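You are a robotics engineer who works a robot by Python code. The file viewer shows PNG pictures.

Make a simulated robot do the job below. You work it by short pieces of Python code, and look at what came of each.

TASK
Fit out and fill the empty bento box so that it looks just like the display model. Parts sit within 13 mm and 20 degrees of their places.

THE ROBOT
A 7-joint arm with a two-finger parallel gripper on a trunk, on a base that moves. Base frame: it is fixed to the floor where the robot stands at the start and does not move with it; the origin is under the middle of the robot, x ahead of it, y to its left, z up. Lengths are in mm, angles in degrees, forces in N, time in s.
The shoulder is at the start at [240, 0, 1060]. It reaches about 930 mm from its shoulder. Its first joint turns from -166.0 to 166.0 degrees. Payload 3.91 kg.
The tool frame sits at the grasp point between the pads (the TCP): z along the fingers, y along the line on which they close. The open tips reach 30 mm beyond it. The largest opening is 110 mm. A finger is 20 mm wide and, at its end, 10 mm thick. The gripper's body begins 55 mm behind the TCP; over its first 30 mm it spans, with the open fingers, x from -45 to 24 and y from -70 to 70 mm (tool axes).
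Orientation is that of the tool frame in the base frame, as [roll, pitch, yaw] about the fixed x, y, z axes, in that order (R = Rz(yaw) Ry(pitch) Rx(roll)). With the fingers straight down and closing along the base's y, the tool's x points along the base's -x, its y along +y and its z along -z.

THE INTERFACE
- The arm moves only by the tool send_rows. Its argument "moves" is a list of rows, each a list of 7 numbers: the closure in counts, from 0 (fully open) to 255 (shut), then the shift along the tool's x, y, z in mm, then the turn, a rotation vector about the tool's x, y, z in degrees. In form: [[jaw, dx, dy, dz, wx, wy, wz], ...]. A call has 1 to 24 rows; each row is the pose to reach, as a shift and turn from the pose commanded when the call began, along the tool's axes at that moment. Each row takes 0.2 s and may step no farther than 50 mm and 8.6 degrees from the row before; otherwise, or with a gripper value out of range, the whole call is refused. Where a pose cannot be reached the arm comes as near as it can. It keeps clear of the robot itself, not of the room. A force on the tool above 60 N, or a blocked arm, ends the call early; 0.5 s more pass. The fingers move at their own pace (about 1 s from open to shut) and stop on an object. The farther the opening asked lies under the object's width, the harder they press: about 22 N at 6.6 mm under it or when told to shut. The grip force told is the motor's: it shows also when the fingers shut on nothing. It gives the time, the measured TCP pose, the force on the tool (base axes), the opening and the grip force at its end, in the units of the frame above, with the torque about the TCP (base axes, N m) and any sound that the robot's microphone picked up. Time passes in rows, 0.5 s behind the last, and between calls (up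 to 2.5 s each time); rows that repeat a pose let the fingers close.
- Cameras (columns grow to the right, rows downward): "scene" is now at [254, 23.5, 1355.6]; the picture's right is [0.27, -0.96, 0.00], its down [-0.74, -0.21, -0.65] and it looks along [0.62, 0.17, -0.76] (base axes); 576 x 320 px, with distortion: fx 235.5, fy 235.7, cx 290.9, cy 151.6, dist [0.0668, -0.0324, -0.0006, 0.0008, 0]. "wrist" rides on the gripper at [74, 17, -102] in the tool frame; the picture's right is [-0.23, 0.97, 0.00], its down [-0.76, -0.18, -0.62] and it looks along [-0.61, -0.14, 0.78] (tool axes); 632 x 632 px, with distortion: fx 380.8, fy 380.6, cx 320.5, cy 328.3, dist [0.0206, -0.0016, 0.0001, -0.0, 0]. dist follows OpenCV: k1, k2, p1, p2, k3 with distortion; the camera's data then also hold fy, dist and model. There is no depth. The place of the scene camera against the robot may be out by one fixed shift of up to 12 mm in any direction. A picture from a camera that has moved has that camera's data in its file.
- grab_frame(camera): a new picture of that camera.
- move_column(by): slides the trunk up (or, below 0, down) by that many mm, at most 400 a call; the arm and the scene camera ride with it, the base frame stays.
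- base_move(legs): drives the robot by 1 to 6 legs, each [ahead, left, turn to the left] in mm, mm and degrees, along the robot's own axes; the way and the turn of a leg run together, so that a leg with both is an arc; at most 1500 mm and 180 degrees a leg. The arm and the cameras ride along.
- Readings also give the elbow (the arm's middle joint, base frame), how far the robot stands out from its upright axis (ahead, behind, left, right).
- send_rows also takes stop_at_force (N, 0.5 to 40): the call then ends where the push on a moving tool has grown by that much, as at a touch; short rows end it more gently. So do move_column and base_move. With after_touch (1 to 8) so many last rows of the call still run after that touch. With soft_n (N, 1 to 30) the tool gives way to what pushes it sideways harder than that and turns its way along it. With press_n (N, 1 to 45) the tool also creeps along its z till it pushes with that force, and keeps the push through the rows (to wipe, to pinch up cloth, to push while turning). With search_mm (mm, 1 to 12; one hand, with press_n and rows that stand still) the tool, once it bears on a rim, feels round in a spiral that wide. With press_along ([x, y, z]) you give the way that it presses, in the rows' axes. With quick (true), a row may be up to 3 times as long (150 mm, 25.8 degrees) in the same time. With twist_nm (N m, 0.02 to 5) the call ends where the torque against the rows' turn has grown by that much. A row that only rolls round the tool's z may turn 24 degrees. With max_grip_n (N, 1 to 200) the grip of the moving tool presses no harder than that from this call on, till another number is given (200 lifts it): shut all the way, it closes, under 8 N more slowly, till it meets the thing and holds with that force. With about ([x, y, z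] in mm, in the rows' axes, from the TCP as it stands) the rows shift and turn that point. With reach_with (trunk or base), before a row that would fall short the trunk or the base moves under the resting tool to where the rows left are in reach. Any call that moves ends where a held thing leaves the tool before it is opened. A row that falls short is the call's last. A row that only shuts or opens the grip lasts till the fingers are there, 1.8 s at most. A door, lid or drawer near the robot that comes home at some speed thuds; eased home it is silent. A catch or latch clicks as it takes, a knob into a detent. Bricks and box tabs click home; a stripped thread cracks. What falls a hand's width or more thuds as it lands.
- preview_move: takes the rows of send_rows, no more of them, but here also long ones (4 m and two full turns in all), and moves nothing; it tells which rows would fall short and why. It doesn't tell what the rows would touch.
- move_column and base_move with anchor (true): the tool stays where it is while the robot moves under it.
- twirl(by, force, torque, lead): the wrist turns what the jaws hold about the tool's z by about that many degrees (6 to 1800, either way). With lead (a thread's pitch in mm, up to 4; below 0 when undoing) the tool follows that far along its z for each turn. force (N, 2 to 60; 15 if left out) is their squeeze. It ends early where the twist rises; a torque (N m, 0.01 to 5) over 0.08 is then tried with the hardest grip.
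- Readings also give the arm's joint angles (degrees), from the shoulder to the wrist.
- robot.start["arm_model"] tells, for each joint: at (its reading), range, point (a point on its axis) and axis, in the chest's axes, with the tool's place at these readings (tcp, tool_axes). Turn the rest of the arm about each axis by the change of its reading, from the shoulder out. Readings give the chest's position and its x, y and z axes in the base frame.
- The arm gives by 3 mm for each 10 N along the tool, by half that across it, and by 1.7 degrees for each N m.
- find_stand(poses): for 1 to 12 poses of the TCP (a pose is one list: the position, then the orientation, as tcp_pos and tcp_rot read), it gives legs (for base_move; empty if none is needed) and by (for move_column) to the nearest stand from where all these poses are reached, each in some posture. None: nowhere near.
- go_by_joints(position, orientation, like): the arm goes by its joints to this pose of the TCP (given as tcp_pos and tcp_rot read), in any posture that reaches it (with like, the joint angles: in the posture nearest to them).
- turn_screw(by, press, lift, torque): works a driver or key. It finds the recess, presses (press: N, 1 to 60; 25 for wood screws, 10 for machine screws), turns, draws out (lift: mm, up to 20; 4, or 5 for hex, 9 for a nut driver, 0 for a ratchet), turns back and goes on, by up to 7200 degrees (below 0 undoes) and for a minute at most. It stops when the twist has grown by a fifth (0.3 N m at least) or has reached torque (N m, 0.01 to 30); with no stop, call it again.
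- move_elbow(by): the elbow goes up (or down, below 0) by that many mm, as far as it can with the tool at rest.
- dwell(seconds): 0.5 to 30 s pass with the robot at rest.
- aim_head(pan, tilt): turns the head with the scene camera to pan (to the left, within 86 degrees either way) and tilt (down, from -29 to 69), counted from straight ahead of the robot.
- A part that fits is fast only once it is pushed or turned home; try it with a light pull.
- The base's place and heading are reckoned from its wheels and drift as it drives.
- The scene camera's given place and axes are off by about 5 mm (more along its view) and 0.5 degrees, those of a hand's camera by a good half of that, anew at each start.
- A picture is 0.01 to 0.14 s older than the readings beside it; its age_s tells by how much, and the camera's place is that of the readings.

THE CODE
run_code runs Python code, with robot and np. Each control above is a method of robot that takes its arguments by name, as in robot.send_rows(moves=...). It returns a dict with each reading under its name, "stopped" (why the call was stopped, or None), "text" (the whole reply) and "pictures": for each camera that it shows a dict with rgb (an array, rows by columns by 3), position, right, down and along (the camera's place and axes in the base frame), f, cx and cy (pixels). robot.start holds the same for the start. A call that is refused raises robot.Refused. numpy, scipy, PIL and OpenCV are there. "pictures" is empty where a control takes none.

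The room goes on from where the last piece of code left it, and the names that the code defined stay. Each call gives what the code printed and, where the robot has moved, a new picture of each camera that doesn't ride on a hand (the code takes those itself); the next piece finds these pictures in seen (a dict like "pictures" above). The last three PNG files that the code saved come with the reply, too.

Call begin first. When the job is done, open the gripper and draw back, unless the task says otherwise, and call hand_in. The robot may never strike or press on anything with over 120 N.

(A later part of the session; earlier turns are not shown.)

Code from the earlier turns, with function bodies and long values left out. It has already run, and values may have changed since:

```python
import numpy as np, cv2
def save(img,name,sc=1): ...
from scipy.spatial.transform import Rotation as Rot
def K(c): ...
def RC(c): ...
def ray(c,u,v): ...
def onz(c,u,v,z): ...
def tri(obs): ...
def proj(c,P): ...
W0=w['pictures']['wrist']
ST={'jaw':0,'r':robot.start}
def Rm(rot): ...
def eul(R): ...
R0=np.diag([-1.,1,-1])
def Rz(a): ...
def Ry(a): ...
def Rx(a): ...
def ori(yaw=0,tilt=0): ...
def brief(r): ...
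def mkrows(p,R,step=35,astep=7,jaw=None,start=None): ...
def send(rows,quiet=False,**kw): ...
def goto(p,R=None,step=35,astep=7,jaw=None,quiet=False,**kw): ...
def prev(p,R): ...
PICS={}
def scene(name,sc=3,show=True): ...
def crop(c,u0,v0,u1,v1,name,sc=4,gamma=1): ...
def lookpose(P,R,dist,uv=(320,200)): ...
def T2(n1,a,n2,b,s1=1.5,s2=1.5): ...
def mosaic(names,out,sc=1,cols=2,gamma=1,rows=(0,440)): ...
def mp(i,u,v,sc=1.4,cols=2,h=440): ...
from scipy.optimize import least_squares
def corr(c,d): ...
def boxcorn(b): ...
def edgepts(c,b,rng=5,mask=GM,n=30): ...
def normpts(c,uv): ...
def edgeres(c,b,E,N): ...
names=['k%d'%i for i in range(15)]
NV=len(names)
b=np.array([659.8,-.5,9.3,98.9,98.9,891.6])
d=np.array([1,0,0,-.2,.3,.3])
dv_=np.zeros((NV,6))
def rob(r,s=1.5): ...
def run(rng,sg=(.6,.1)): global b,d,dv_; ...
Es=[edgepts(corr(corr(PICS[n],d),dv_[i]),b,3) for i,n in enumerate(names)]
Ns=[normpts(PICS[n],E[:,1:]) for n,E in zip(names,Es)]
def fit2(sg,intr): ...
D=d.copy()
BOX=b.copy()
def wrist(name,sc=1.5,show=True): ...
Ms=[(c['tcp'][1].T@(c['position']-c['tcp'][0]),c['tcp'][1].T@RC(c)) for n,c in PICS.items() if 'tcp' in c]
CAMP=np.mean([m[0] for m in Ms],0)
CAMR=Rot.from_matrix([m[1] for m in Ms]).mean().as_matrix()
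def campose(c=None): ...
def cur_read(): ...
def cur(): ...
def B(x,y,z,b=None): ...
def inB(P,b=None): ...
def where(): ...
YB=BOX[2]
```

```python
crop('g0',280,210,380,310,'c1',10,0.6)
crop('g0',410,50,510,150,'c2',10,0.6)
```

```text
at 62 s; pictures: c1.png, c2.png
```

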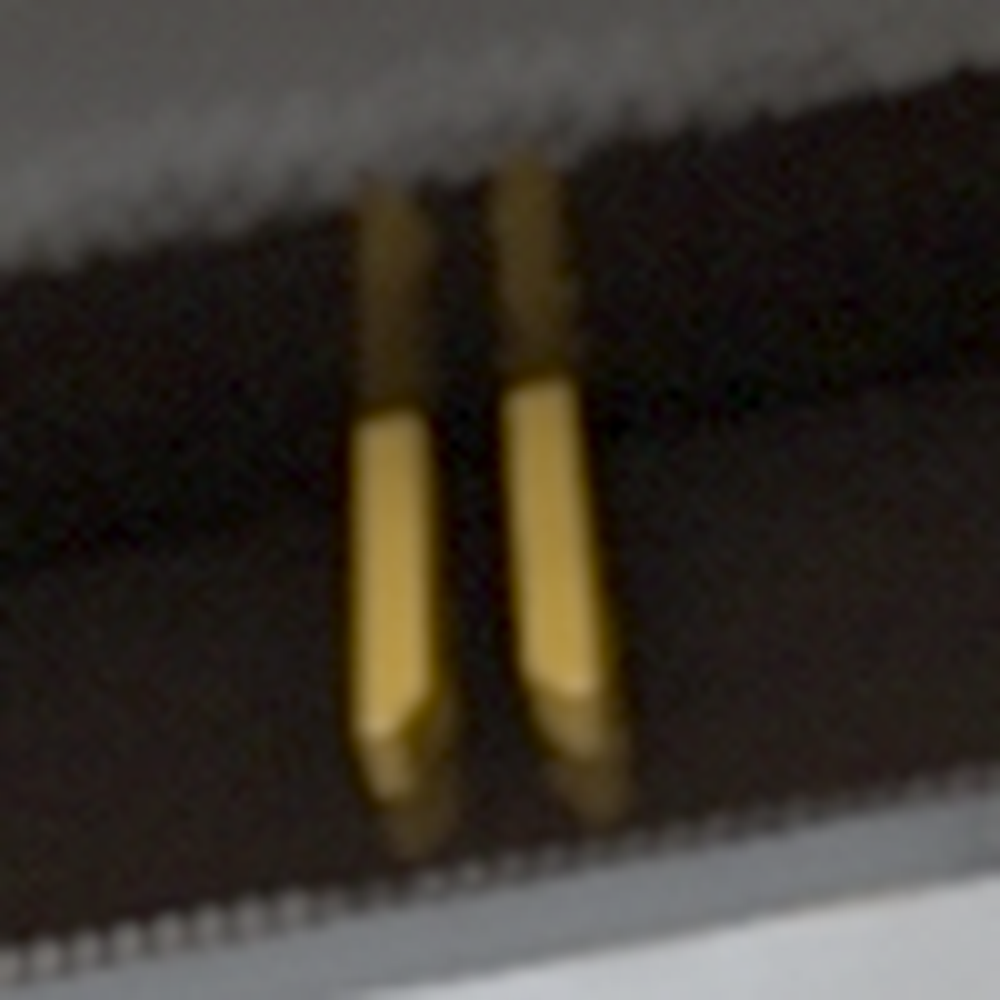

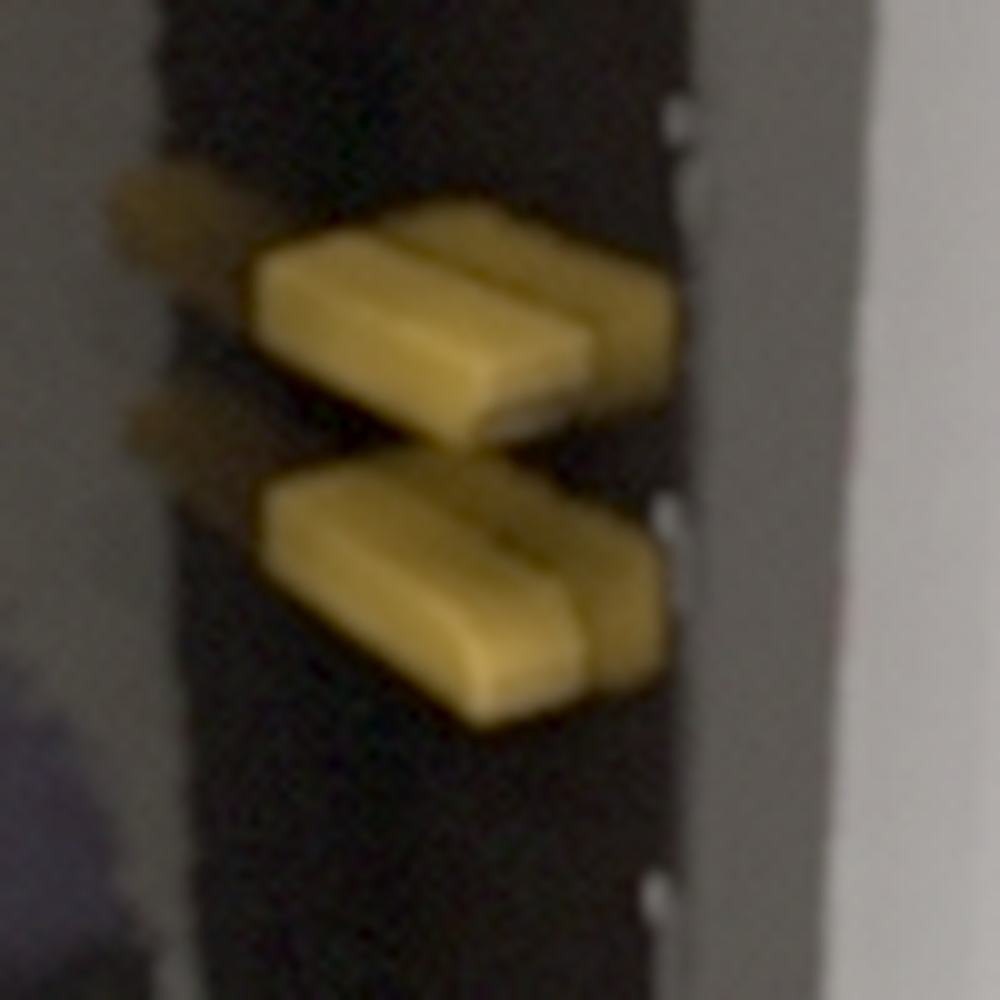

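```python
def onplane(c,u,v,P0,n):
    o,dd=ray(c,u,v); return o+dd*((np.array(P0)-o)@n)/(dd@n)
def cp(u,v,u0,v0,sc): return (u0+(u+.5)/sc-.5,v0+(v+.5)/sc-.5)
G=PICS['g0']; ny=Rz(YB)@np.array([0,1.,0]); nx=Rz(YB)@np.array([1.,0,0])
for uv in [(352,430),(425,412),(502,398),(575,378),(352,735),(385,740),(438,690),(525,665),(570,700),(605,690)]:
    print(uv,inB(onplane(G,*cp(*uv,280,210,10),B(0,-90,0),ny)).round(1))
for uv in [(255,270),(255,320),(480,370),(470,445),(265,490),(265,550),(465,625),(485,725)]:
    print(uv,inB(onplane(G,*cp(*uv,410,50,10),B(90,0,0),nx)).round(1))
for uv in [(693,300),(866,300)]: print(inB(onz(G,*cp(*uv,410,50,10),BOX[5])))
print(inB(onz(G,*cp(900,790,280,210,10),BOX[5])),inB(onz(G,*cp(900,888,280,210,10),BOX[5])))
goto(B(32,-75,1060),ori(YB-90),quiet=True)
DC=Rz(7.7)@np.array([840,367,875.])
for i,(yaw,off) in enumerate([(-82,(0,0,0)),(-82,(0,-60,0)),(7.7,(0,0,0))]):
    R=ori(yaw); p=lookpose(DC,R,310,(320,190))+np.array(off); r=goto(p,R); ST['r']=robot.dwell(seconds=.5); wrist('d%d'%i,show=False)
mosaic(['d0','d1','d2'],'m',1.4)
```

```text
(352, 430) [ 27.2 -90.  851.3]
(425, 412) [ 31.2 -90.  851.1]
(502, 398) [ 35.3 -90.  851.4]
(575, 378) [ 39.2 -90.  851. ]
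(352, 735) [ 27.2 -90.  881.4]
(385, 740) [ 28.8 -90.  882.4]
(438, 690) [ 31.3 -90.  879. ]
(525, 665) [ 35.5 -90.  878.3]
(570, 700) [ 37.5 -90.  882.2]
(605, 690) [ 39.1 -90.  882. ]
(255, 270) [ 90.  -25.  859.4]
(255, 320) [ 90.  -26.7 859.1]
(480, 370) [ 90.  -24.8 888.8]
(470, 445) [ 90.  -27.1 887.7]
(265, 490) [ 90.  -32.3 859.9]
(265, 550) [ 90.  -34.4 859.6]
(465, 625) [ 90.  -32.4 887.1]
(485, 725) [ 90.  -35.  889.4]
[ 97.20344212 -24.87032371 886.80191709]
[102.59634203 -26.18330383 886.80191709]
[ 51.46430966 -95.36519182 886.80191709] [  50.67015673 -100.69513179  886.80191709]
t 67.6 pos [788.1, 500.1, 1065.7] rot [-179.6, -0.1, 97.7] F [-0.2, 1.1, -0.7] T [-0.04, 0.0, 0.01] gap 110.2 grip 0.1 stop None
    ["joints allow a turn about the tool's z of: [190.0, -150.0]"]
t 69.0 pos [784.5, 438.6, 1065.6] rot [179.7, -0.3, 97.9] F [-0.4, 0.4, -0.2] T [0.0, -0.02, -0.01] gap 110.2 grip 0.0 stop None
    ["joints allow a turn about the tool's z of: [190.0, -150.0]"]
t 72.5 pos [759.4, 479.8, 1067.9] rot [180.0, 0.2, -172.0] F [0.8, -0.3, 0.3] T [0.04, -0.02, 0.04] gap 110.2 grip 0.1 stop None
    ["joints allow a turn about the tool's z of: [280.0, -70.0]"]
at 73 s; pictures: scene, m.png
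```

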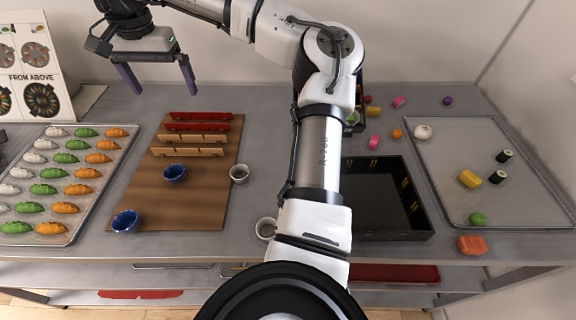

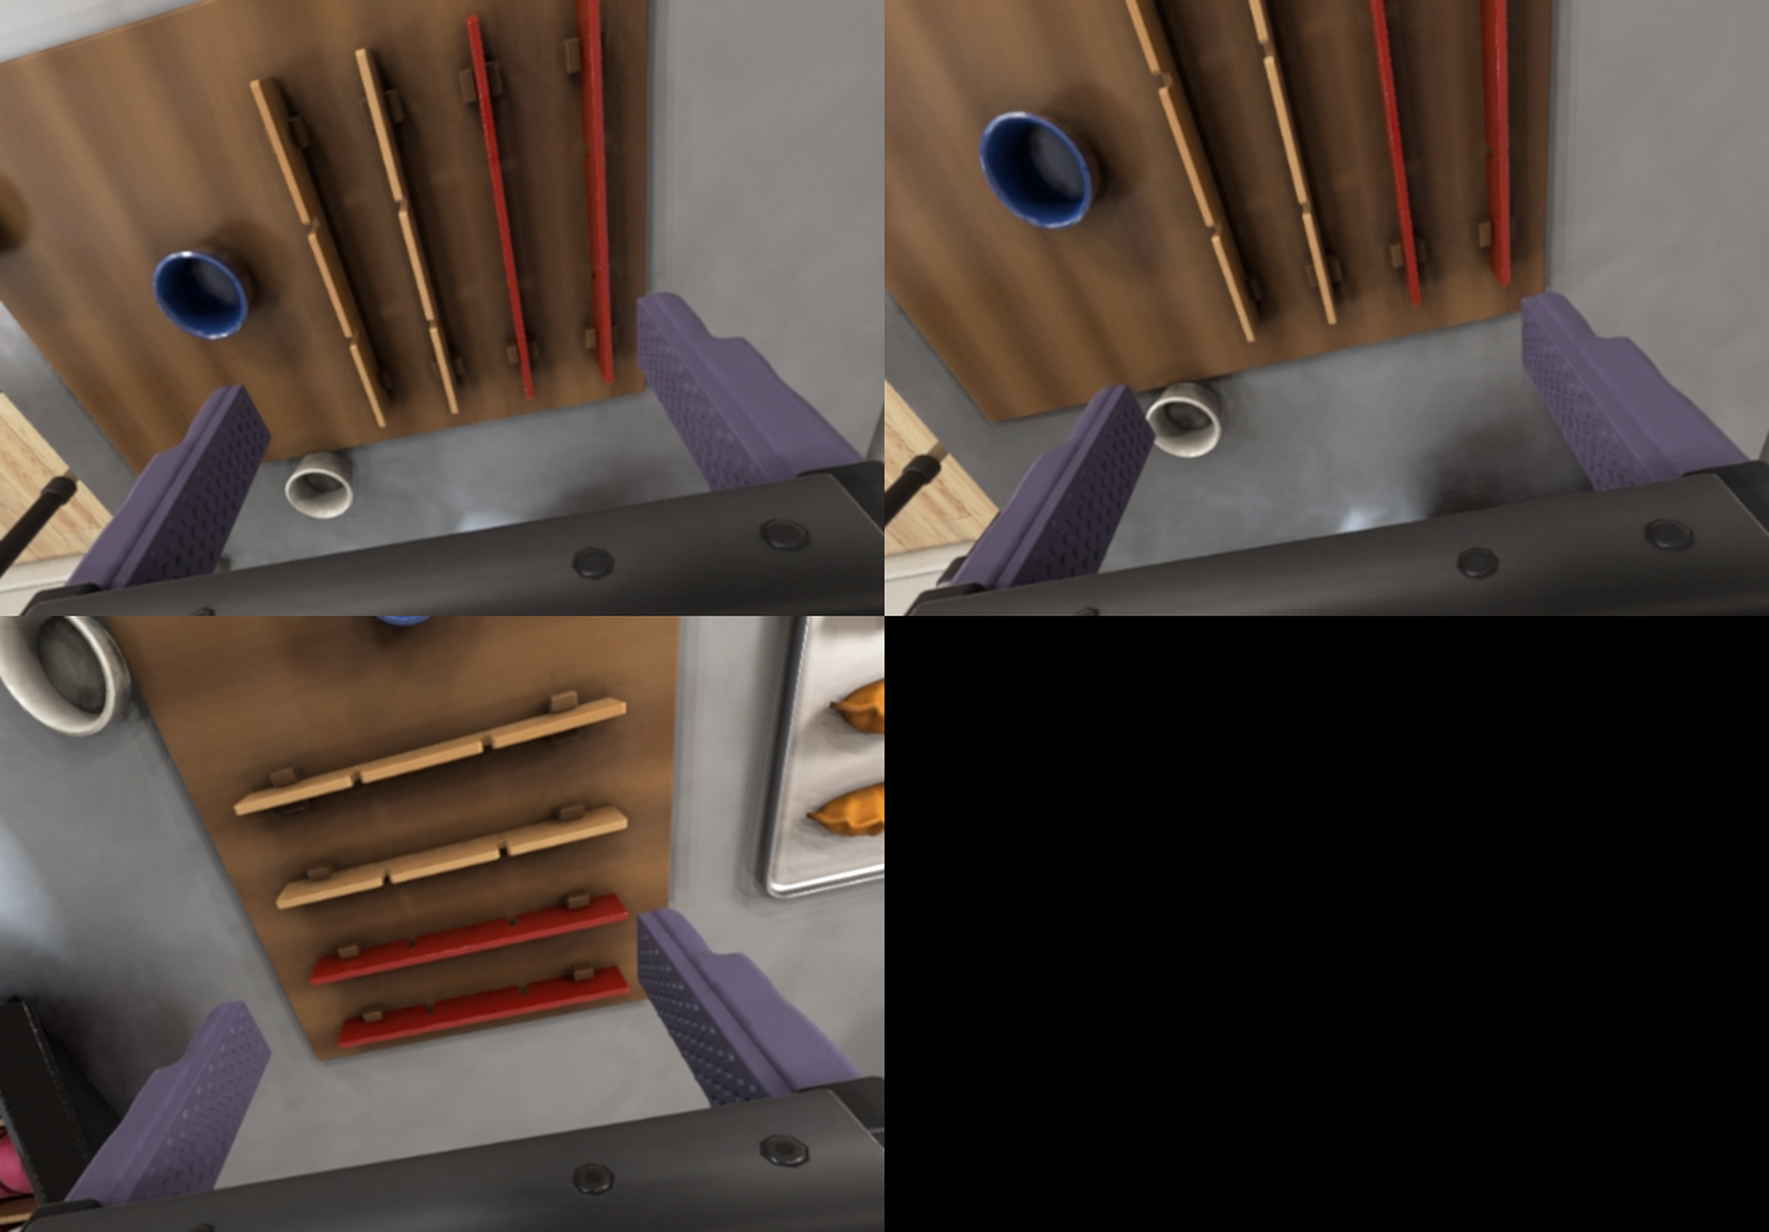

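```python
ends={'w1L':[(0,255,82),(2,625,708)],'w1R':[(0,382,427),(1,1251,340),(2,237,810)],
'w2L':[(0,361,50),(2,626,823)],'w2R':[(0,455,413),(1,1332,323),(2,279,904)],
'r1L':[(0,473,17),(2,627,914)],'r1R':[(0,530,398),(1,1416,303),(2,313,980)],
'r2R':[(0,609,383),(1,1507,286),(2,340,1044)],
'w1s1':[(0,310,228),(1,1161,82),(2,487,745)],'w1s2':[(0,352,341),(1,1214,232),(2,357,780)],
'w2s1':[(0,402,205),(1,1267,50),(2,503,853)],'w2s2':[(0,433,324),(1,1306,210),(2,387,880)],
'blue':[(0,200,295),(1,1036,170)],'sil':[(0,319,491),(1,1183,427)]}
DE={}
for k,o in ends.items():
    P,e=tri([(PICS['d%d'%i],)+mp(i,u,v) for i,u,v in o]); DE[k]=P; print(k,P,e,(Rz(-7.7)@P).round(1))
for k in ['w1','w2','r1']:
    v=DE[k+'L']-DE[k+'R']; print(k,np.linalg.norm(v),np.degrees(np.arctan2(v[1],v[0]))-90,(DE[k+'L']+DE[k+'R'])/2)
crop('d2',150,30,470,330,'c1',4.5,.8)
```

```text
w1L [713.6 564.6 883.9] [0.0, 0.0] [782.8 463.9 883.9]
w1R [737.1 382.9 886.3] [1.0, 1.3, 0.5] [781.8 280.7 886.3]
w2L [761.1 571.1 882.9] [0.1, 0.1] [830.8 464.  882.9]
w2R [784.3 388.6 885.4] [1.0, 0.9, 0.5] [829.3 280.  885.4]
r1L [808.6 577.2 882.7] [0.0, 0.0] [878.6 463.7 882.7]
r1R [831.4 395.1 885. ] [1.2, 1.2, 0.5] [876.8 280.1 885. ]
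r2R [879.9 399.9 883.6] [0.7, 0.6, 0.5] [925.5 278.4 883.6]
w1s1 [721.5 504.2 882.9] [0.2, 0.5, 0.4] [782.6 403.  882.9]
w1s2 [729.9 442.4 884.3] [0.5, 0.6, 0.2] [782.6 340.6 884.3]
w2s1 [769.1 510.5 883.3] [0.1, 0.7, 0.7] [830.6 402.8 883.3]
w2s2 [777.2 448.3 884.2] [0.6, 0.4, 0.3] [830.3 340.1 884.2]
blue [656.8 478.  889.8] [0.4, 0.4] [714.9 385.7 889.8]
sil [678.9 322.  875.6] [0.2, 0.2] [715.9 228.1 875.6]
w1 183.22909157663807 7.369387902737472 [725.35 473.75 885.1 ]
w2 183.98570596652337 7.244768680250473 [772.7  479.85 884.15]
r1 183.53620896161064 7.13663349787339 [820.   486.15 883.85]
at 73 s; pictures: c1.png
```

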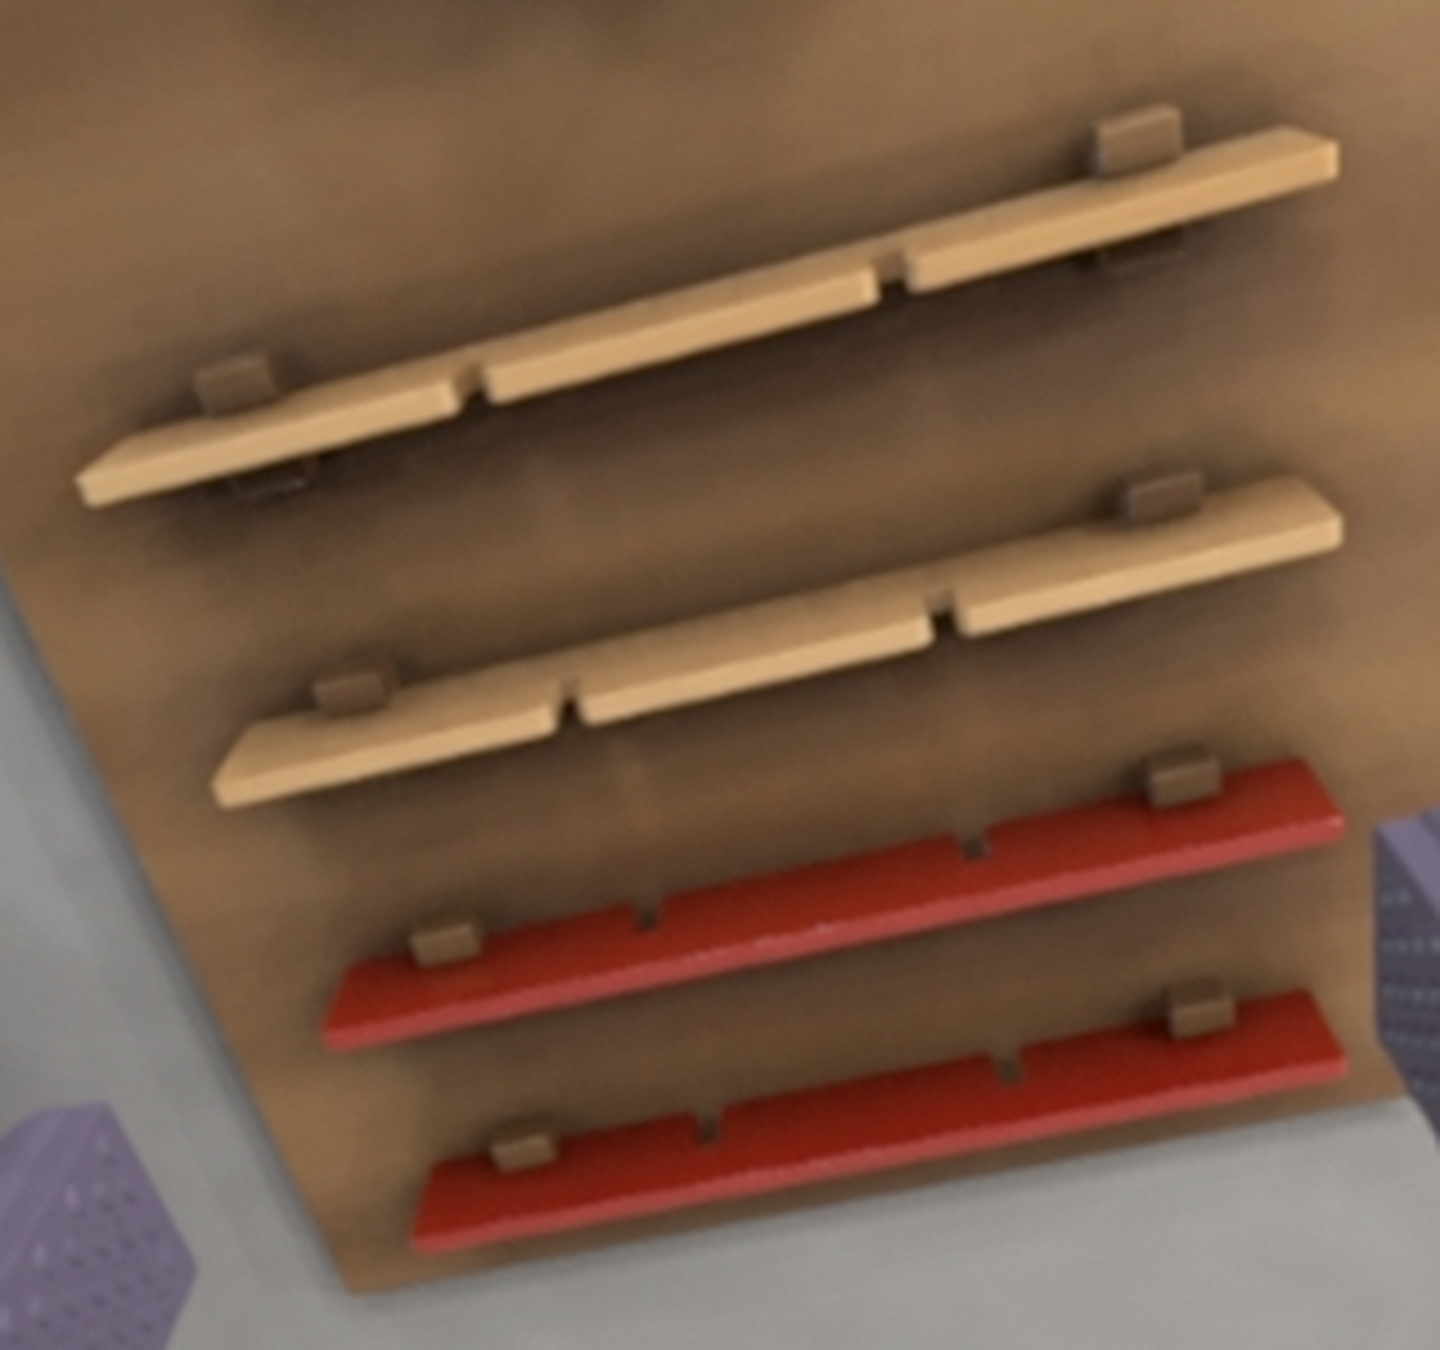

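```python
def grip(j,n=1,**kw):
    return send([[j,0,0,0,0,0,0]]*n,**kw)
def fine(p,R,tol=.4,it=3):
    for i in range(it):
        p0,R1=cur()
        if np.linalg.norm(p0-p)<tol and Rot.from_matrix(R1.T@R).magnitude()<np.radians(.15): break
        goto(p,R,quiet=True)
R=ori(YB-90)
goto([690,195,1060],R,quiet=True); grip(255)
goto([690,195,900],R); where(); wrist('t0')
r=goto([690,195,865],R,step=3,stop_at_force=3); where()
ST['r']=robot.dwell(seconds=.5); brief(ST['r']); where()
wrist('t1',show=False)
goto([690,195,920],R); 
crop('t1',230,170,430,370,'c1',5)
```

```text
t 77.3 pos [688.6, 194.2, 1059.6] rot [-179.8, -0.2, 99.0] F [1.8, -0.1, -0.5] T [-0.01, -0.01, 0.03] gap 0.0 grip 17.4 stop None
    ['mean force: [-0.17, -0.24, 0.03]', "joints allow a turn about the tool's z of: [40.0, -150.0]"]
t 78.8 pos [690.9, 196.9, 899.9] rot [-179.5, -0.1, 99.4] F [-0.3, 0.9, 0.7] T [0.0, 0.01, 0.0] gap 0.0 grip 17.1 stop None
    ["joints allow a turn about the tool's z of: [200.0, -140.0]"]
TCP [689.7  197.08 901.16] inB [ 61.15 190.29 901.16] rot rel [ -0.45   0.19 -80.48]
t 81.1 pos [691.1, 195.5, 879.4] rot [-180.0, 0.2, 99.5] F [0.0, -0.1, 0.5] T [0.04, -0.02, -0.01] gap 0.0 grip 16.9 stop stopped in row 9: the force on the tool changed by as much as was asked; the commanded pose now lies on the row's line, as far along as the tool got
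    ["joints allow a turn about the tool's z of: [200.0, -140.0]", "stopped in row 9: the force on the tool changed by as much as was asked; the commanded pose now lies on the row's line, as far along as the tool got"]
TCP [690.96 195.44 880.1 ] inB [ 62.13 188.47 880.1 ] rot rel [ -0.11  -0.24 -80.6 ]
t 81.6 pos [690.7, 194.8, 880.1] rot [-179.9, 0.2, 99.5] F [0.2, -0.5, -1.0] T [0.02, -0.01, 0.0] gap 0.0 grip 17.5 stop None
    ['mean force: [0.04, 0.02, 0.42]']
TCP [689.73 194.32 880.82] inB [ 60.73 187.56 880.82] rot rel [ -0.13  -0.25 -80.6 ]
t 83.0 pos [691.1, 195.8, 920.5] rot [179.6, 0.2, 99.0] F [1.2, 0.6, -0.5] T [-0.02, 0.02, -0.03] gap 0.0 grip 17.5 stop None
    ["joints allow a turn about the tool's z of: [180.0, -140.0]"]
at 83 s; pictures: scene, t0.png, c1.png
```

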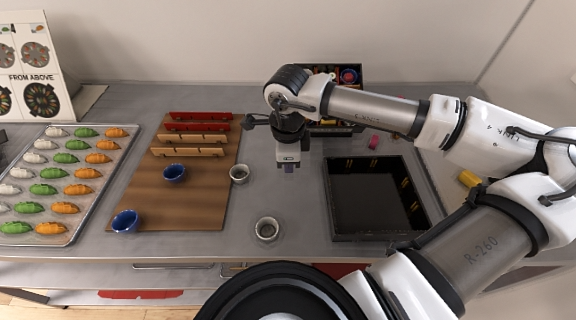

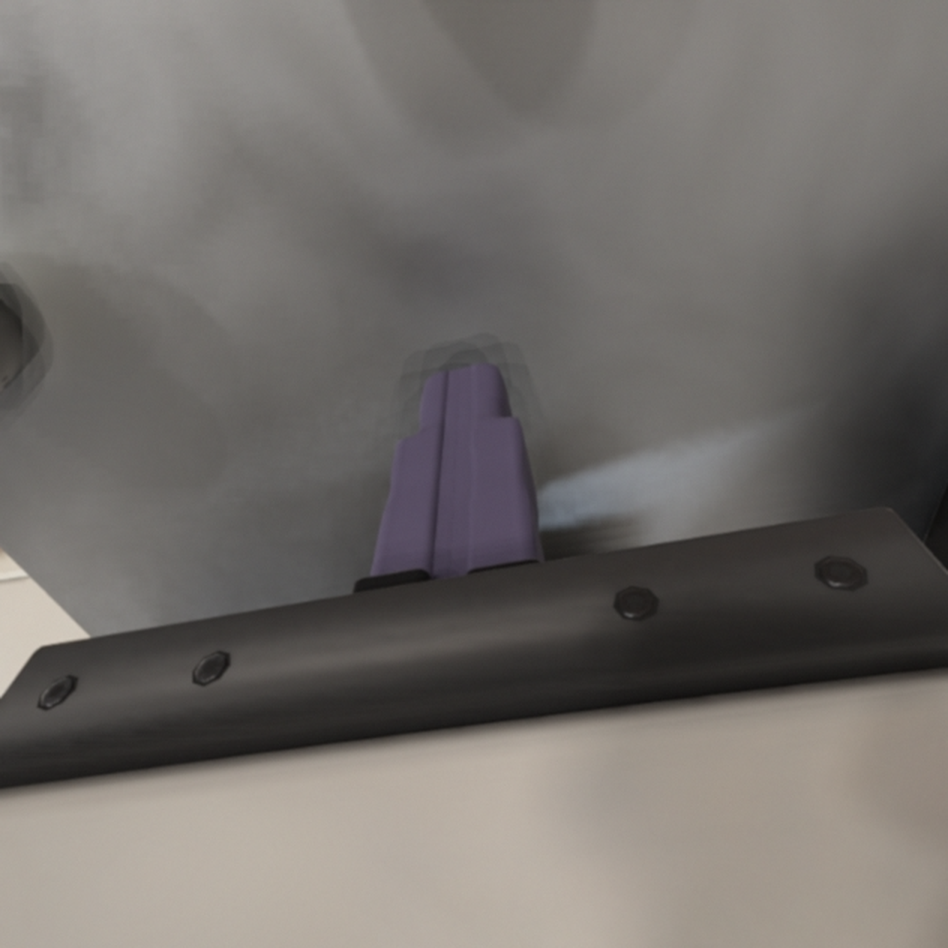

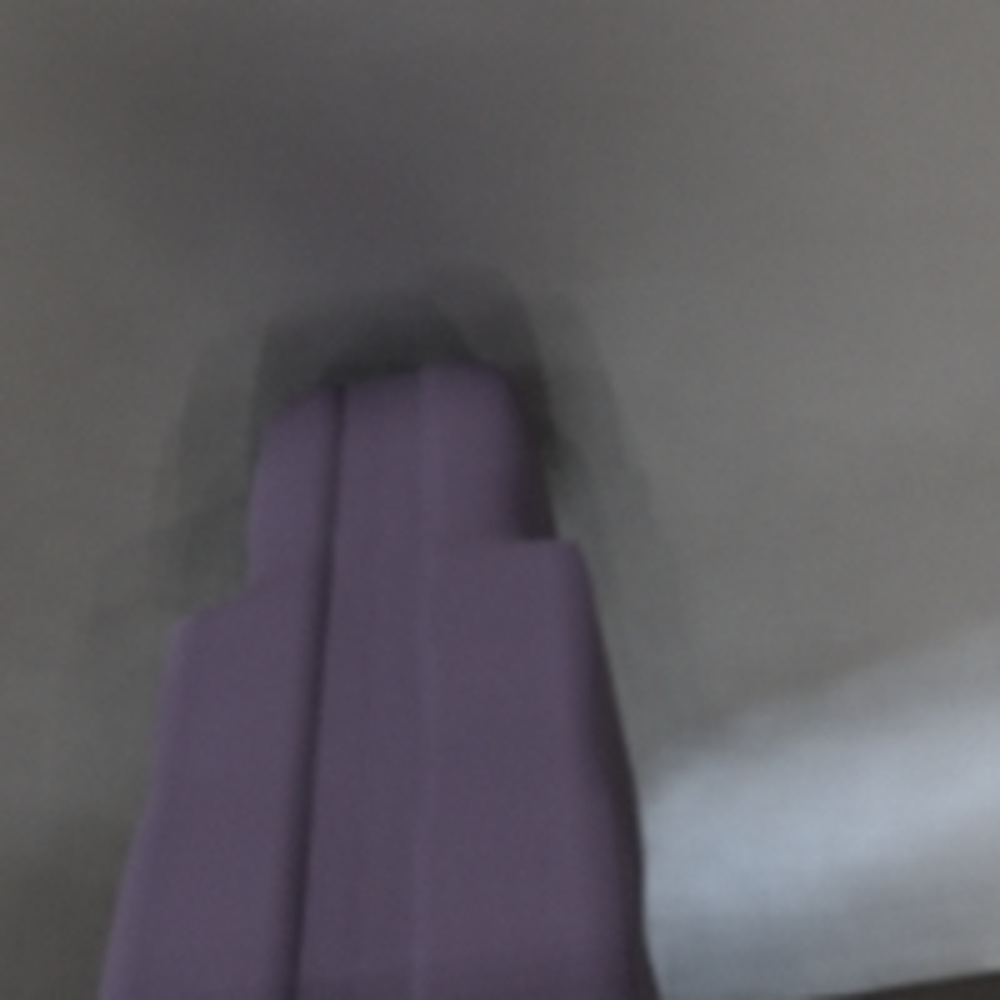

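```python
def toolcam(Dd=None):
    c=dict(W0); c['position']=CAMP; c['right'],c['down'],c['along']=CAMR.T; return corr(c,D if Dd is None else Dd)
TC=toolcam(); print(TC['position'])
ex=np.array([1.,0,0])
for uv in [(345,385),(420,368),(300,995),(415,995),(255,470),(520,400),(247,585),(178,622),(520,540),(580,545),(103,995),(655,995)]:
    print(uv,onplane(TC,*cp(*uv,230,170,5),[10,0,0],ex).round(1))
crop('b0',120,250,220,350,'c1',8); crop('b0',430,190,530,290,'c2',8)
for sy in (-1,1): print(proj(TC,[[10,55*sy,30],[-10,55*sy,30]]).round(1))
```

```text
[  74.87383978   19.11021437 -100.699417  ]
(345, 385) [10.  -3.9 35.5]
(420, 368) [10.   2.2 35.6]
(300, 995) [ 10.   -3.6 -31.9]
(415, 995) [ 10.    2.4 -33.3]
(255, 470) [ 10.  -10.4  24.8]
(520, 400) [10.   9.8 26.8]
(247, 585) [10.  -9.7  8.8]
(178, 622) [ 10.  -14.3   5.9]
(520, 540) [10.   9.2  7.4]
(580, 545) [10.  13.   5.2]
(103, 995) [ 10.  -14.5 -29.3]
(655, 995) [ 10.   14.2 -36.1]
[[173.6 280.1]
 [195.4 319. ]]
[[457.  218.6]
 [457.4 266.6]]
at 83 s; pictures: c1.png, c2.png
```

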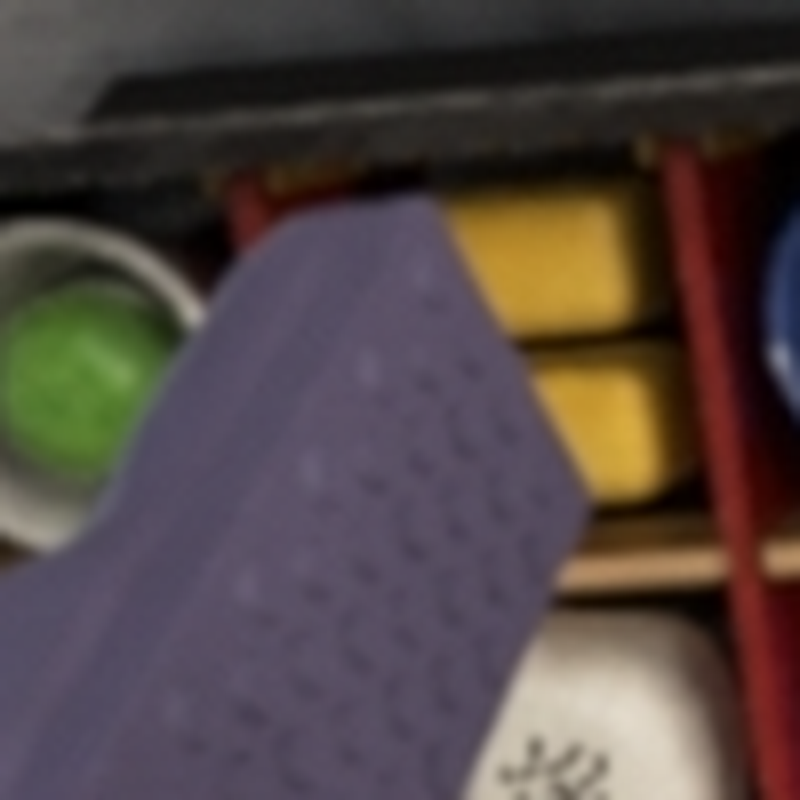

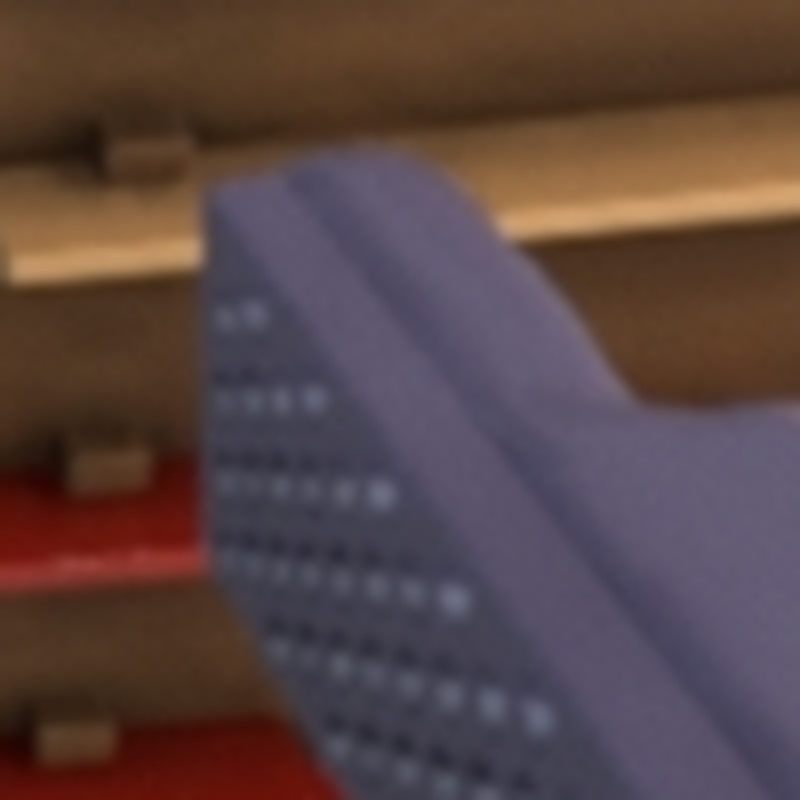

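```python
FP=np.array([[10,-55.1,30],[-10,-55.1,30],[10,55.1,30],[-10,55.1,30.]]); FU=np.array([cp(435,190,120,250,8),cp(592,505,120,250,8),cp(203,187,430,190,8),cp(203,562,430,190,8)])
SG=np.array([[.6,.6,.6,.1,.1,.1]]*NV); SG[5:9]*=2
def f(x):
    V=x[12:].reshape(-1,6)
    rs=[edgeres(corr(corr(PICS[n],x[6:12]),V[i]),x[:6],Es[i],Ns[i]) for i,n in enumerate(names)]
    fr=(proj(toolcam(x[6:12]),FP)-FU).ravel(); f.fr=fr
    return np.concatenate([rob(np.concatenate(rs)/.3)*.5,x[6:9]/3,x[9:12]/.5,[(x[3]-x[4])/.1],(V/SG).ravel(),fr/.6])
o=least_squares(f,np.r_[b,d,dv_.ravel()]); x=o.x; f(x)
print(o.cost,x[:6].round(2),x[6:12].round(2),np.sqrt(np.diag(np.linalg.inv(o.jac.T@o.jac)))[:12].round(2),f.fr.round(2)); print(x[12:].reshape(-1,6).round(2))
```

```text
118.81212976826282 [660.3   -0.75   9.39  99.47  99.37 891.61] [ 2.35  1.1  -1.46 -0.1   0.33  0.18] [0.26 0.3  0.12 0.28 0.29 0.93 0.28 0.22 0.31 0.06 0.09 0.09] [-0.46  0.23  1.34  0.02 -0.33 -0.36  0.13  0.87]
[[-0.56 -0.26 -0.18  0.06 -0.05 -0.1 ]
 [ 0.07 -0.59 -0.31  0.08  0.06 -0.01]
 [-0.25 -0.36 -0.53  0.07 -0.05 -0.02]
 [-0.47 -0.25 -0.38  0.   -0.04  0.01]
 [ 0.43 -0.33 -0.74  0.07  0.04  0.05]
 [ 0.06 -0.1  -0.15 -0.03 -0.08  0.06]
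 [ 1.    0.93  3.14 -0.39 -0.04 -0.14]
 [ 0.16  0.08  0.36  0.07 -0.16  0.02]
 [-1.5   0.8   1.83 -0.07  0.13  0.49]
 [ 0.48  0.16  0.13 -0.05  0.08  0.06]
 [-0.32  0.07 -1.    0.03 -0.05 -0.07]
 [-0.45 -0.18  0.61 -0.04 -0.05 -0.01]
 [-0.11 -0.34  0.09  0.04 -0.03  0.02]
 [-0.15 -0.13  0.36 -0.02 -0.05 -0.02]
 [ 0.13 -0.02 -0.37  0.02  0.04 -0.02]]
at 83 s; pictures: none, as the robot has not moved
```

```python
D=x[6:12].copy(); BOX=x[:6].copy(); YB=BOX[2]; TC=toolcam()
for n in list(PICS):
    c=PICS[n]
    if 'tcp' in c:
        raw=c.get('raw',c); c2=corr(raw,D); c2['raw']=raw; PICS[n]=c2
G=PICS['g0']; ny=Rz(YB)@np.array([0,1.,0]); nx=Rz(YB)@np.array([1.,0,0])
for uv in [(352,430),(425,412),(502,398),(575,378),(352,735),(385,740),(438,690),(525,665),(570,700),(605,690)]:
    print(uv,inB(onplane(G,*cp(*uv,280,210,10),B(0,-88,0),ny)).round(1))
for uv in [(255,270),(255,320),(480,370),(470,445),(265,490),(265,550),(465,625),(485,725)]:
    print(uv,inB(onplane(G,*cp(*uv,410,50,10),B(88,0,0),nx)).round(1))
for uv in [(693,300),(866,300)]: print(inB(onz(G,*cp(*uv,410,50,10),BOX[5])))
print(inB(onz(G,*cp(900,790,280,210,10),BOX[5])),inB(onz(G,*cp(900,888,280,210,10),BOX[5])))
for k,o in ends.items():
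    P,e=tri([(PICS['d%d'%i],)+mp(i,u,v) for i,u,v in o]); DE[k]=P; print(k,P,e,(Rz(-7.3)@P).round(1))
for k in ['w1','w2','r1']:
    v=DE[k+'L']-DE[k+'R']; print(k,np.linalg.norm(v),np.degrees(np.arctan2(v[1],v[0]))-90,(DE[k+'L']+DE[k+'R'])/2)
```

```text
(352, 430) [ 27.6 -88.  860. ]
(425, 412) [ 31.4 -88.  859.8]
(502, 398) [ 35.4 -88.  860.1]
(575, 378) [ 39.2 -88.  859.6]
(352, 735) [ 27.6 -88.  889.2]
(385, 740) [ 29.2 -88.  890.2]
(438, 690) [ 31.6 -88.  886.8]
(525, 665) [ 35.7 -88.  886.2]
(570, 700) [ 37.6 -88.  890. ]
(605, 690) [ 39.2 -88.  889.7]
(255, 270) [ 88.  -24.9 869.4]
(255, 320) [ 88.  -26.5 869.1]
(480, 370) [ 88.  -24.8 897.7]
(470, 445) [ 88.  -26.9 896.6]
(265, 490) [ 88.  -31.9 869.9]
(265, 550) [ 88.  -33.9 869.6]
(465, 625) [ 88.  -32.1 896. ]
(485, 725) [ 88.  -34.6 898.2]
[ 96.25648887 -25.56351503 891.61047723]
[101.5762649  -26.85665299 891.61047723]
[ 51.13739581 -95.0500049  891.61047723] [  50.35568447 -100.29677383  891.61047723]
w1L [714.2 563.8 889.1] [0.3, 0.3] [780.1 468.5 889.1]
w1R [738.  383.3 891.1] [0.9, 0.9, 0.5] [780.7 286.4 891.1]
w2L [761.3 570.4 888. ] [0.2, 0.2] [827.6 469.  888. ]
w2R [784.8 389.2 890.3] [1.0, 0.4, 0.8] [827.9 286.3 890.3]
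r1L [808.4 576.6 887.7] [0.3, 0.3] [875.1 469.2 887.7]
r1R [831.4 395.8 889.9] [1.2, 0.7, 0.7] [875.  287.  889.9]
r2R [879.5 400.7 888.6] [0.7, 0.3, 0.9] [923.3 285.7 888.6]
w1s1 [722.2 503.7 888. ] [0.1, 0.1, 0.2] [780.3 407.9 888. ]
w1s2 [730.6 442.4 889.3] [0.5, 0.2, 0.5] [780.9 346.  889.3]
w2s1 [769.4 510.1 888.3] [0.2, 0.4, 0.2] [828.  408.2 888.3]
w2s2 [777.6 448.4 889.2] [0.6, 0.1, 0.7] [828.3 346.  889.2]
blue [657.  476.8 892.6] [0.3, 0.3] [712.3 389.5 892.6]
sil [679.3 320.6 877.8] [0.1, 0.1] [714.5 231.7 877.8]
w1 182.07330941134666 7.511458381831389 [726.1  473.55 890.1 ]
w2 182.7319895365888 7.389498416227241 [773.05 479.8  889.15]
r1 182.27034865824993 7.249792587226324 [819.9 486.2 888.8]
at 83 s; pictures: none, as the robot has not moved
```

```python
def J(g): return int(round(255*(1-g/110.2)))
YR=7.35
Rr=ori(YR-90)
goto([690,195,990],Rr,jaw=J(36),quiet=True)
W1=np.array([726.3,473.2,889])
goto(W1+[0,0,100],Rr); fine(W1+[0,0,50],Rr); where(); wrist('p0')
```

```text
t 86.3 pos [726.0, 475.3, 986.7] rot [179.7, 0.2, 97.5] F [0.1, 0.2, 0.3] T [0.0, -0.01, 0.03] gap 36.0 grip 0.1 stop None
    ["joints allow a turn about the tool's z of: [180.0, -160.0]"]
TCP [725.92 471.76 938.95] inB [141.79 455.49 938.95] rot rel [ -0.18   0.36 -83.09]
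at 88 s; pictures: scene, p0.png
```

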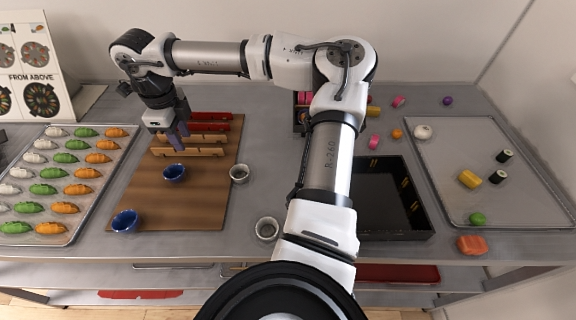

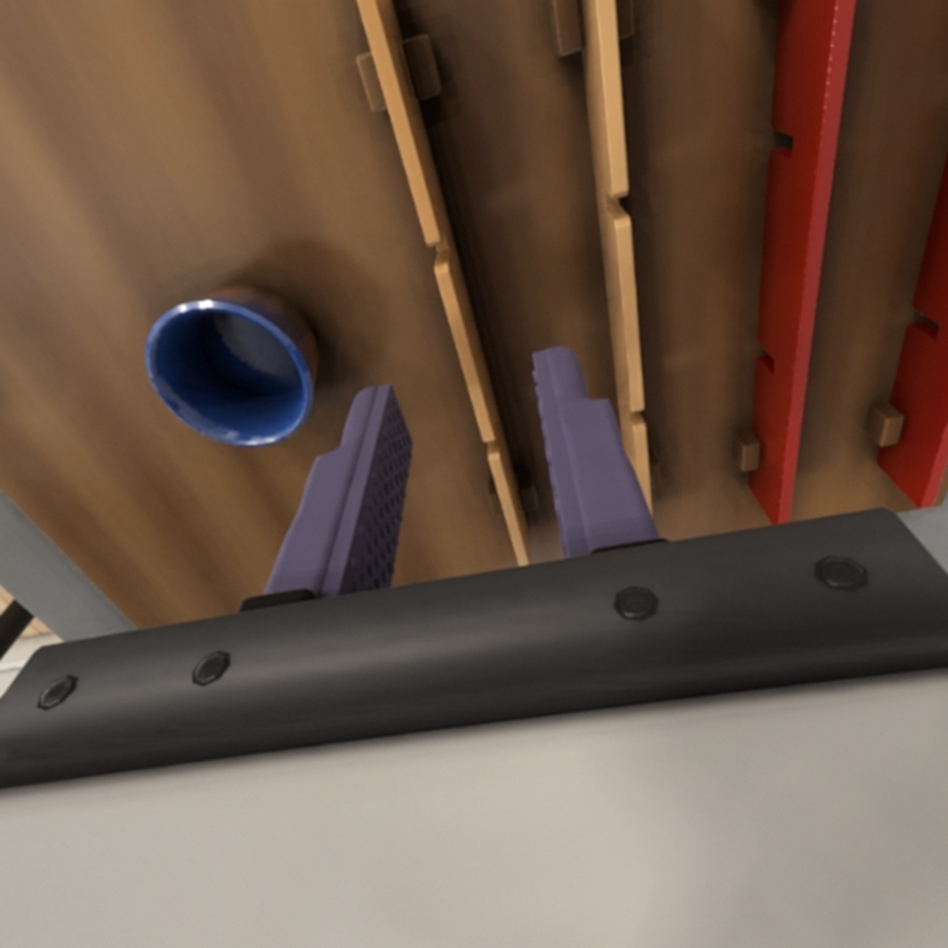

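```python
def meas():
    p1,R1=cur_read(); p2,R2=campose()
    return (p1+p2)/2,Rot.from_matrix([R1,R2]).mean().as_matrix()
def reinit():
    ST['cmd']=meas(); ST['n']=1
def cur(): return ST['cmd'][0].copy(),ST['cmd'][1].copy()
def fuse():
    p,R=ST['cmd']; pm,Rm_=meas(); e=pm-p; er=Rot.from_matrix(Rm_@R.T).as_rotvec()
    ST['e']=(e.round(1),np.degrees(er).round(2))
    if np.linalg.norm(e)>6 or np.linalg.norm(er)>np.radians(2): print('   !! pose off command by',ST['e']); return
    if np.linalg.norm(ST['r']['force'])>3: return
    ST['n']=min(ST['n']+1,12); g=1/ST['n']
    ST['cmd']=(p+g*e,Rot.from_rotvec(g*er).as_matrix()@R)
def brief(r):
    print('t',r.get('clock'),'pos',r['tcp_pos'],'F',r['force'],'T',r['torque'],'gap',r['finger_gap'],'grip',r['grip_force'],'e',*ST.get('e',()))
    extra=[l for l in r['text'].split('\n') if not any(l.startswith(k) for k in ['clock','tcp_','force:','torque:','finger_gap','grip_force','joint angles','elbow','trunk travel','robot x','stands out','chest','head pan','joints allow'])]
    if extra: print('   ',extra)
def send(rows,quiet=False,**kw):
    r=robot.send_rows(moves=rows,**kw); ST['r']=r; ST['jaw']=rows[-1][0]
    p,R=ST['cmd']; l=np.array(rows[-1][1:],float)
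    if r['stopped'] or any(k in kw for k in ('soft_n','press_n')):
        if r['stopped'] and 'lies on the row' in r['stopped'] and not any(k in kw for k in ('soft_n','press_n')) and np.linalg.norm(l[3:])<.5 and np.linalg.norm(l[:3])>0:
            u=R@l[:3]; u/=np.linalg.norm(u); ST['cmd']=(p+u*((meas()[0]-p)@u),R); ST['n']=min(ST['n'],4)
        else: reinit()
    else:
        ST['cmd']=(p+R@l[:3],R@Rot.from_rotvec(l[3:],degrees=True).as_matrix())
        if np.abs(l).max()>0: fuse()
    if not quiet or r['stopped'] or 'sound' in r['text'] or 'short' in r['text']: brief(r)
    return r
def dwell(s=.5,quiet=False):
    r=robot.dwell(seconds=s); ST['r']=r
    if not quiet: brief(r)
    return r
def wrist(name,sc=1.5,show=True):
    raw=robot.grab_frame(camera='wrist')['pictures']['wrist']; p,R=cur(); c=dict(raw); c['raw']=raw; c['tcp']=(p,R)
    c['position']=p+R@TC['position']; c['right'],c['down'],c['along']=(R@RC(TC)).T; PICS[name]=c
    if show: save(c['rgb'],name+'.png',sc)
    return c
def rel(dw,dyaw=0,**kw):
    p,R=cur(); return goto(p+np.array(dw,float),Rz(dyaw)@R,**kw)
def intool(c,P): return (np.array(P)-c['tcp'][0])@c['tcp'][1]
reinit()
for dz in (10,-10,10,-10,10,-10): goto(W1+[0,0,55+dz/2],Rr)
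c=wrist('p0',show=False)
crop('p0',230,0,450,400,'c1',4)
```

```text
t 88.9 pos [726.0, 474.7, 948.7] F [0.3, -0.2, 0.0] T [0.01, -0.03, -0.03] gap 36.0 grip 0.0 e [-1.3  1.3  0.6] [ 0.01 -0.4   0.18]
t 89.4 pos [726.5, 473.4, 940.3] F [-0.2, -0.2, 0.5] T [0.0, 0.02, -0.01] gap 36.0 grip 0.1 e [-0.4  0.2 -0. ] [-0.05 -0.24  0.11]
t 90.0 pos [726.7, 474.1, 947.1] F [0.3, -0.3, -0.8] T [0.02, 0.0, -0.02] gap 36.0 grip 0.1 e [-0.1  0.5 -1.7] [-0.06 -0.33  0.15]
t 90.6 pos [727.0, 473.4, 939.5] F [1.1, 0.9, -0.8] T [0.03, 0.01, 0.04] gap 36.0 grip 0.1 e [0.7 0.4 0.3] [-0.06  0.31  0.11]
t 91.3 pos [725.9, 473.4, 949.2] F [-0.4, -0.3, 0.0] T [0.0, -0.02, 0.02] gap 36.0 grip 0.0 e [-0.2 -0.1 -0.4] [-0.03  0.29  0.01]
t 91.8 pos [727.0, 472.7, 940.0] F [-0.4, 0.1, 1.0] T [0.03, 0.0, -0.03] gap 36.0 grip 0.0 e [ 0.1 -0.3  0.7] [-0.04  0.21  0.03]
at 92 s; pictures: scene, c1.png
```

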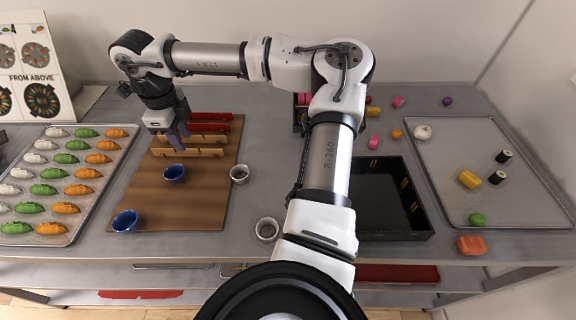

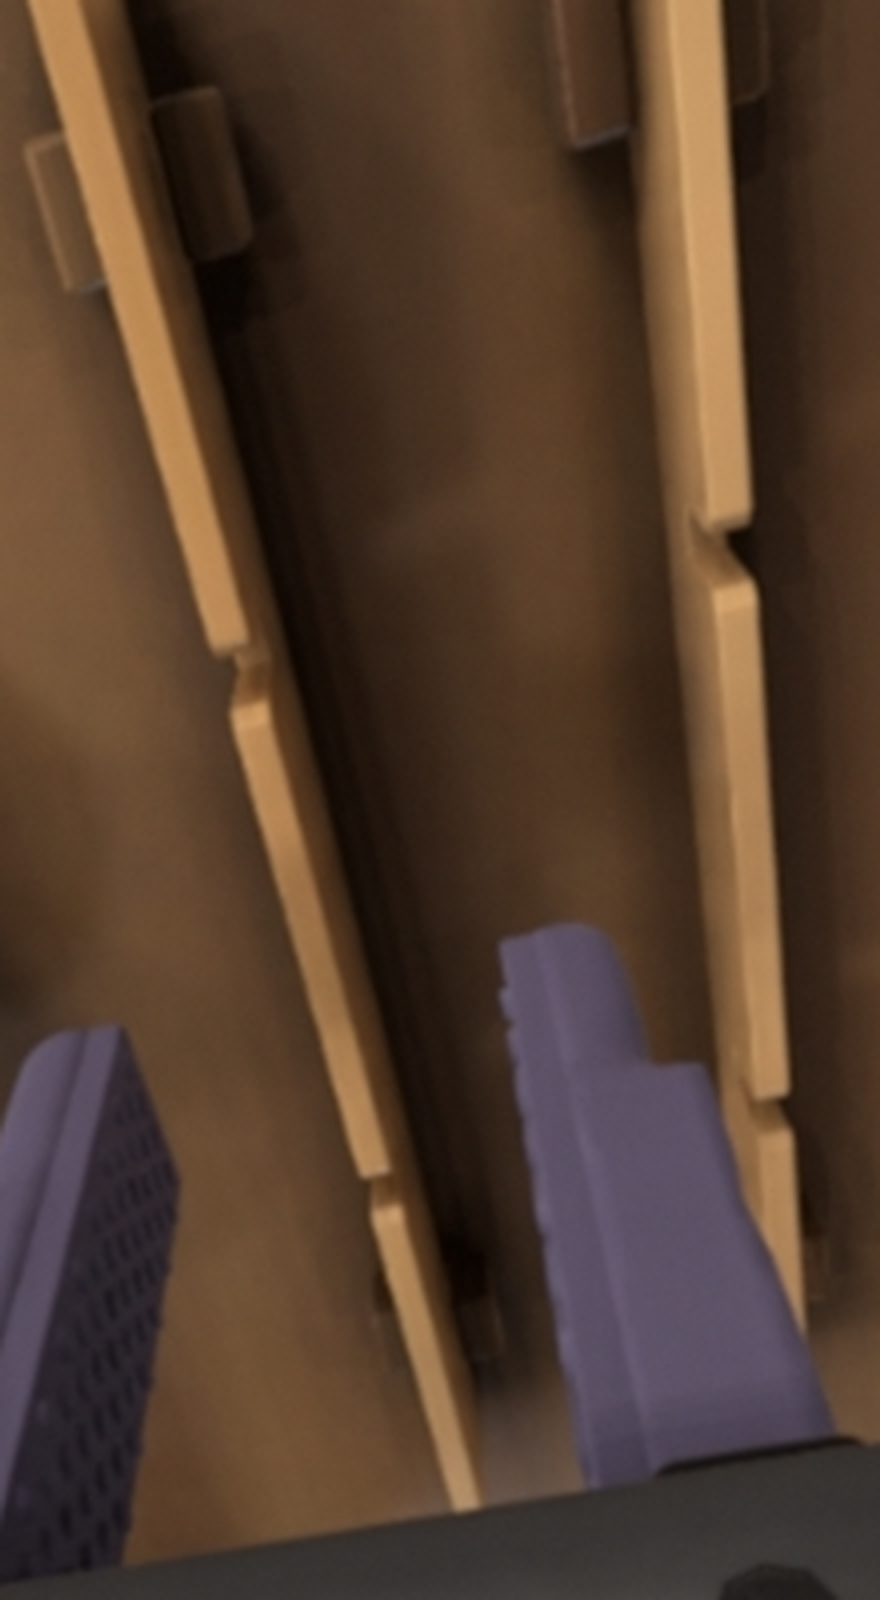

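```python
c=PICS['p0']
for uv in [(30,0),(78,0),(213,652),(248,645),(233,735),(270,727),(360,1174),(388,1171),(373,1218),(400,1215),(455,1510),(478,1507),(708,525),(750,518),(720,612),(758,606),(757,1097),(790,1094),(763,1140),(794,1137)]:
    print(uv,intool(c,onz(c,*cp(*uv,230,0,4),889.5)).round(1))
```

```text
(30, 0) [83.4 -3.3 49.6]
(78, 0) [82.6  0.2 49.6]
(213, 652) [35.8 -3.2 49.6]
(248, 645) [35.6  0.2 49.6]
(233, 735) [27.9 -3.5 49.6]
(270, 727) [27.9  0.2 49.6]
(360, 1174) [-25.1  -3.1  49.6]
(388, 1171) [-25.5   0.3  49.6]
(373, 1218) [-31.8  -3.   49.6]
(400, 1215) [-32.1   0.3  49.6]
(455, 1510) [-84.3  -2.9  49.6]
(478, 1507) [-84.5   0.5  49.6]
(708, 525) [36.  43.6 49.6]
(750, 518) [35.7 47.4 49.6]
(720, 612) [28.3 44.1 49.6]
(758, 606) [28.  47.6 49.6]
(757, 1097) [-25.3  44.   49.6]
(790, 1094) [-25.8  47.8  49.6]
(763, 1140) [-31.4  44.3  49.6]
(794, 1137) [-31.8  47.9  49.6]
at 92 s; pictures: none, as the robot has not moved
```

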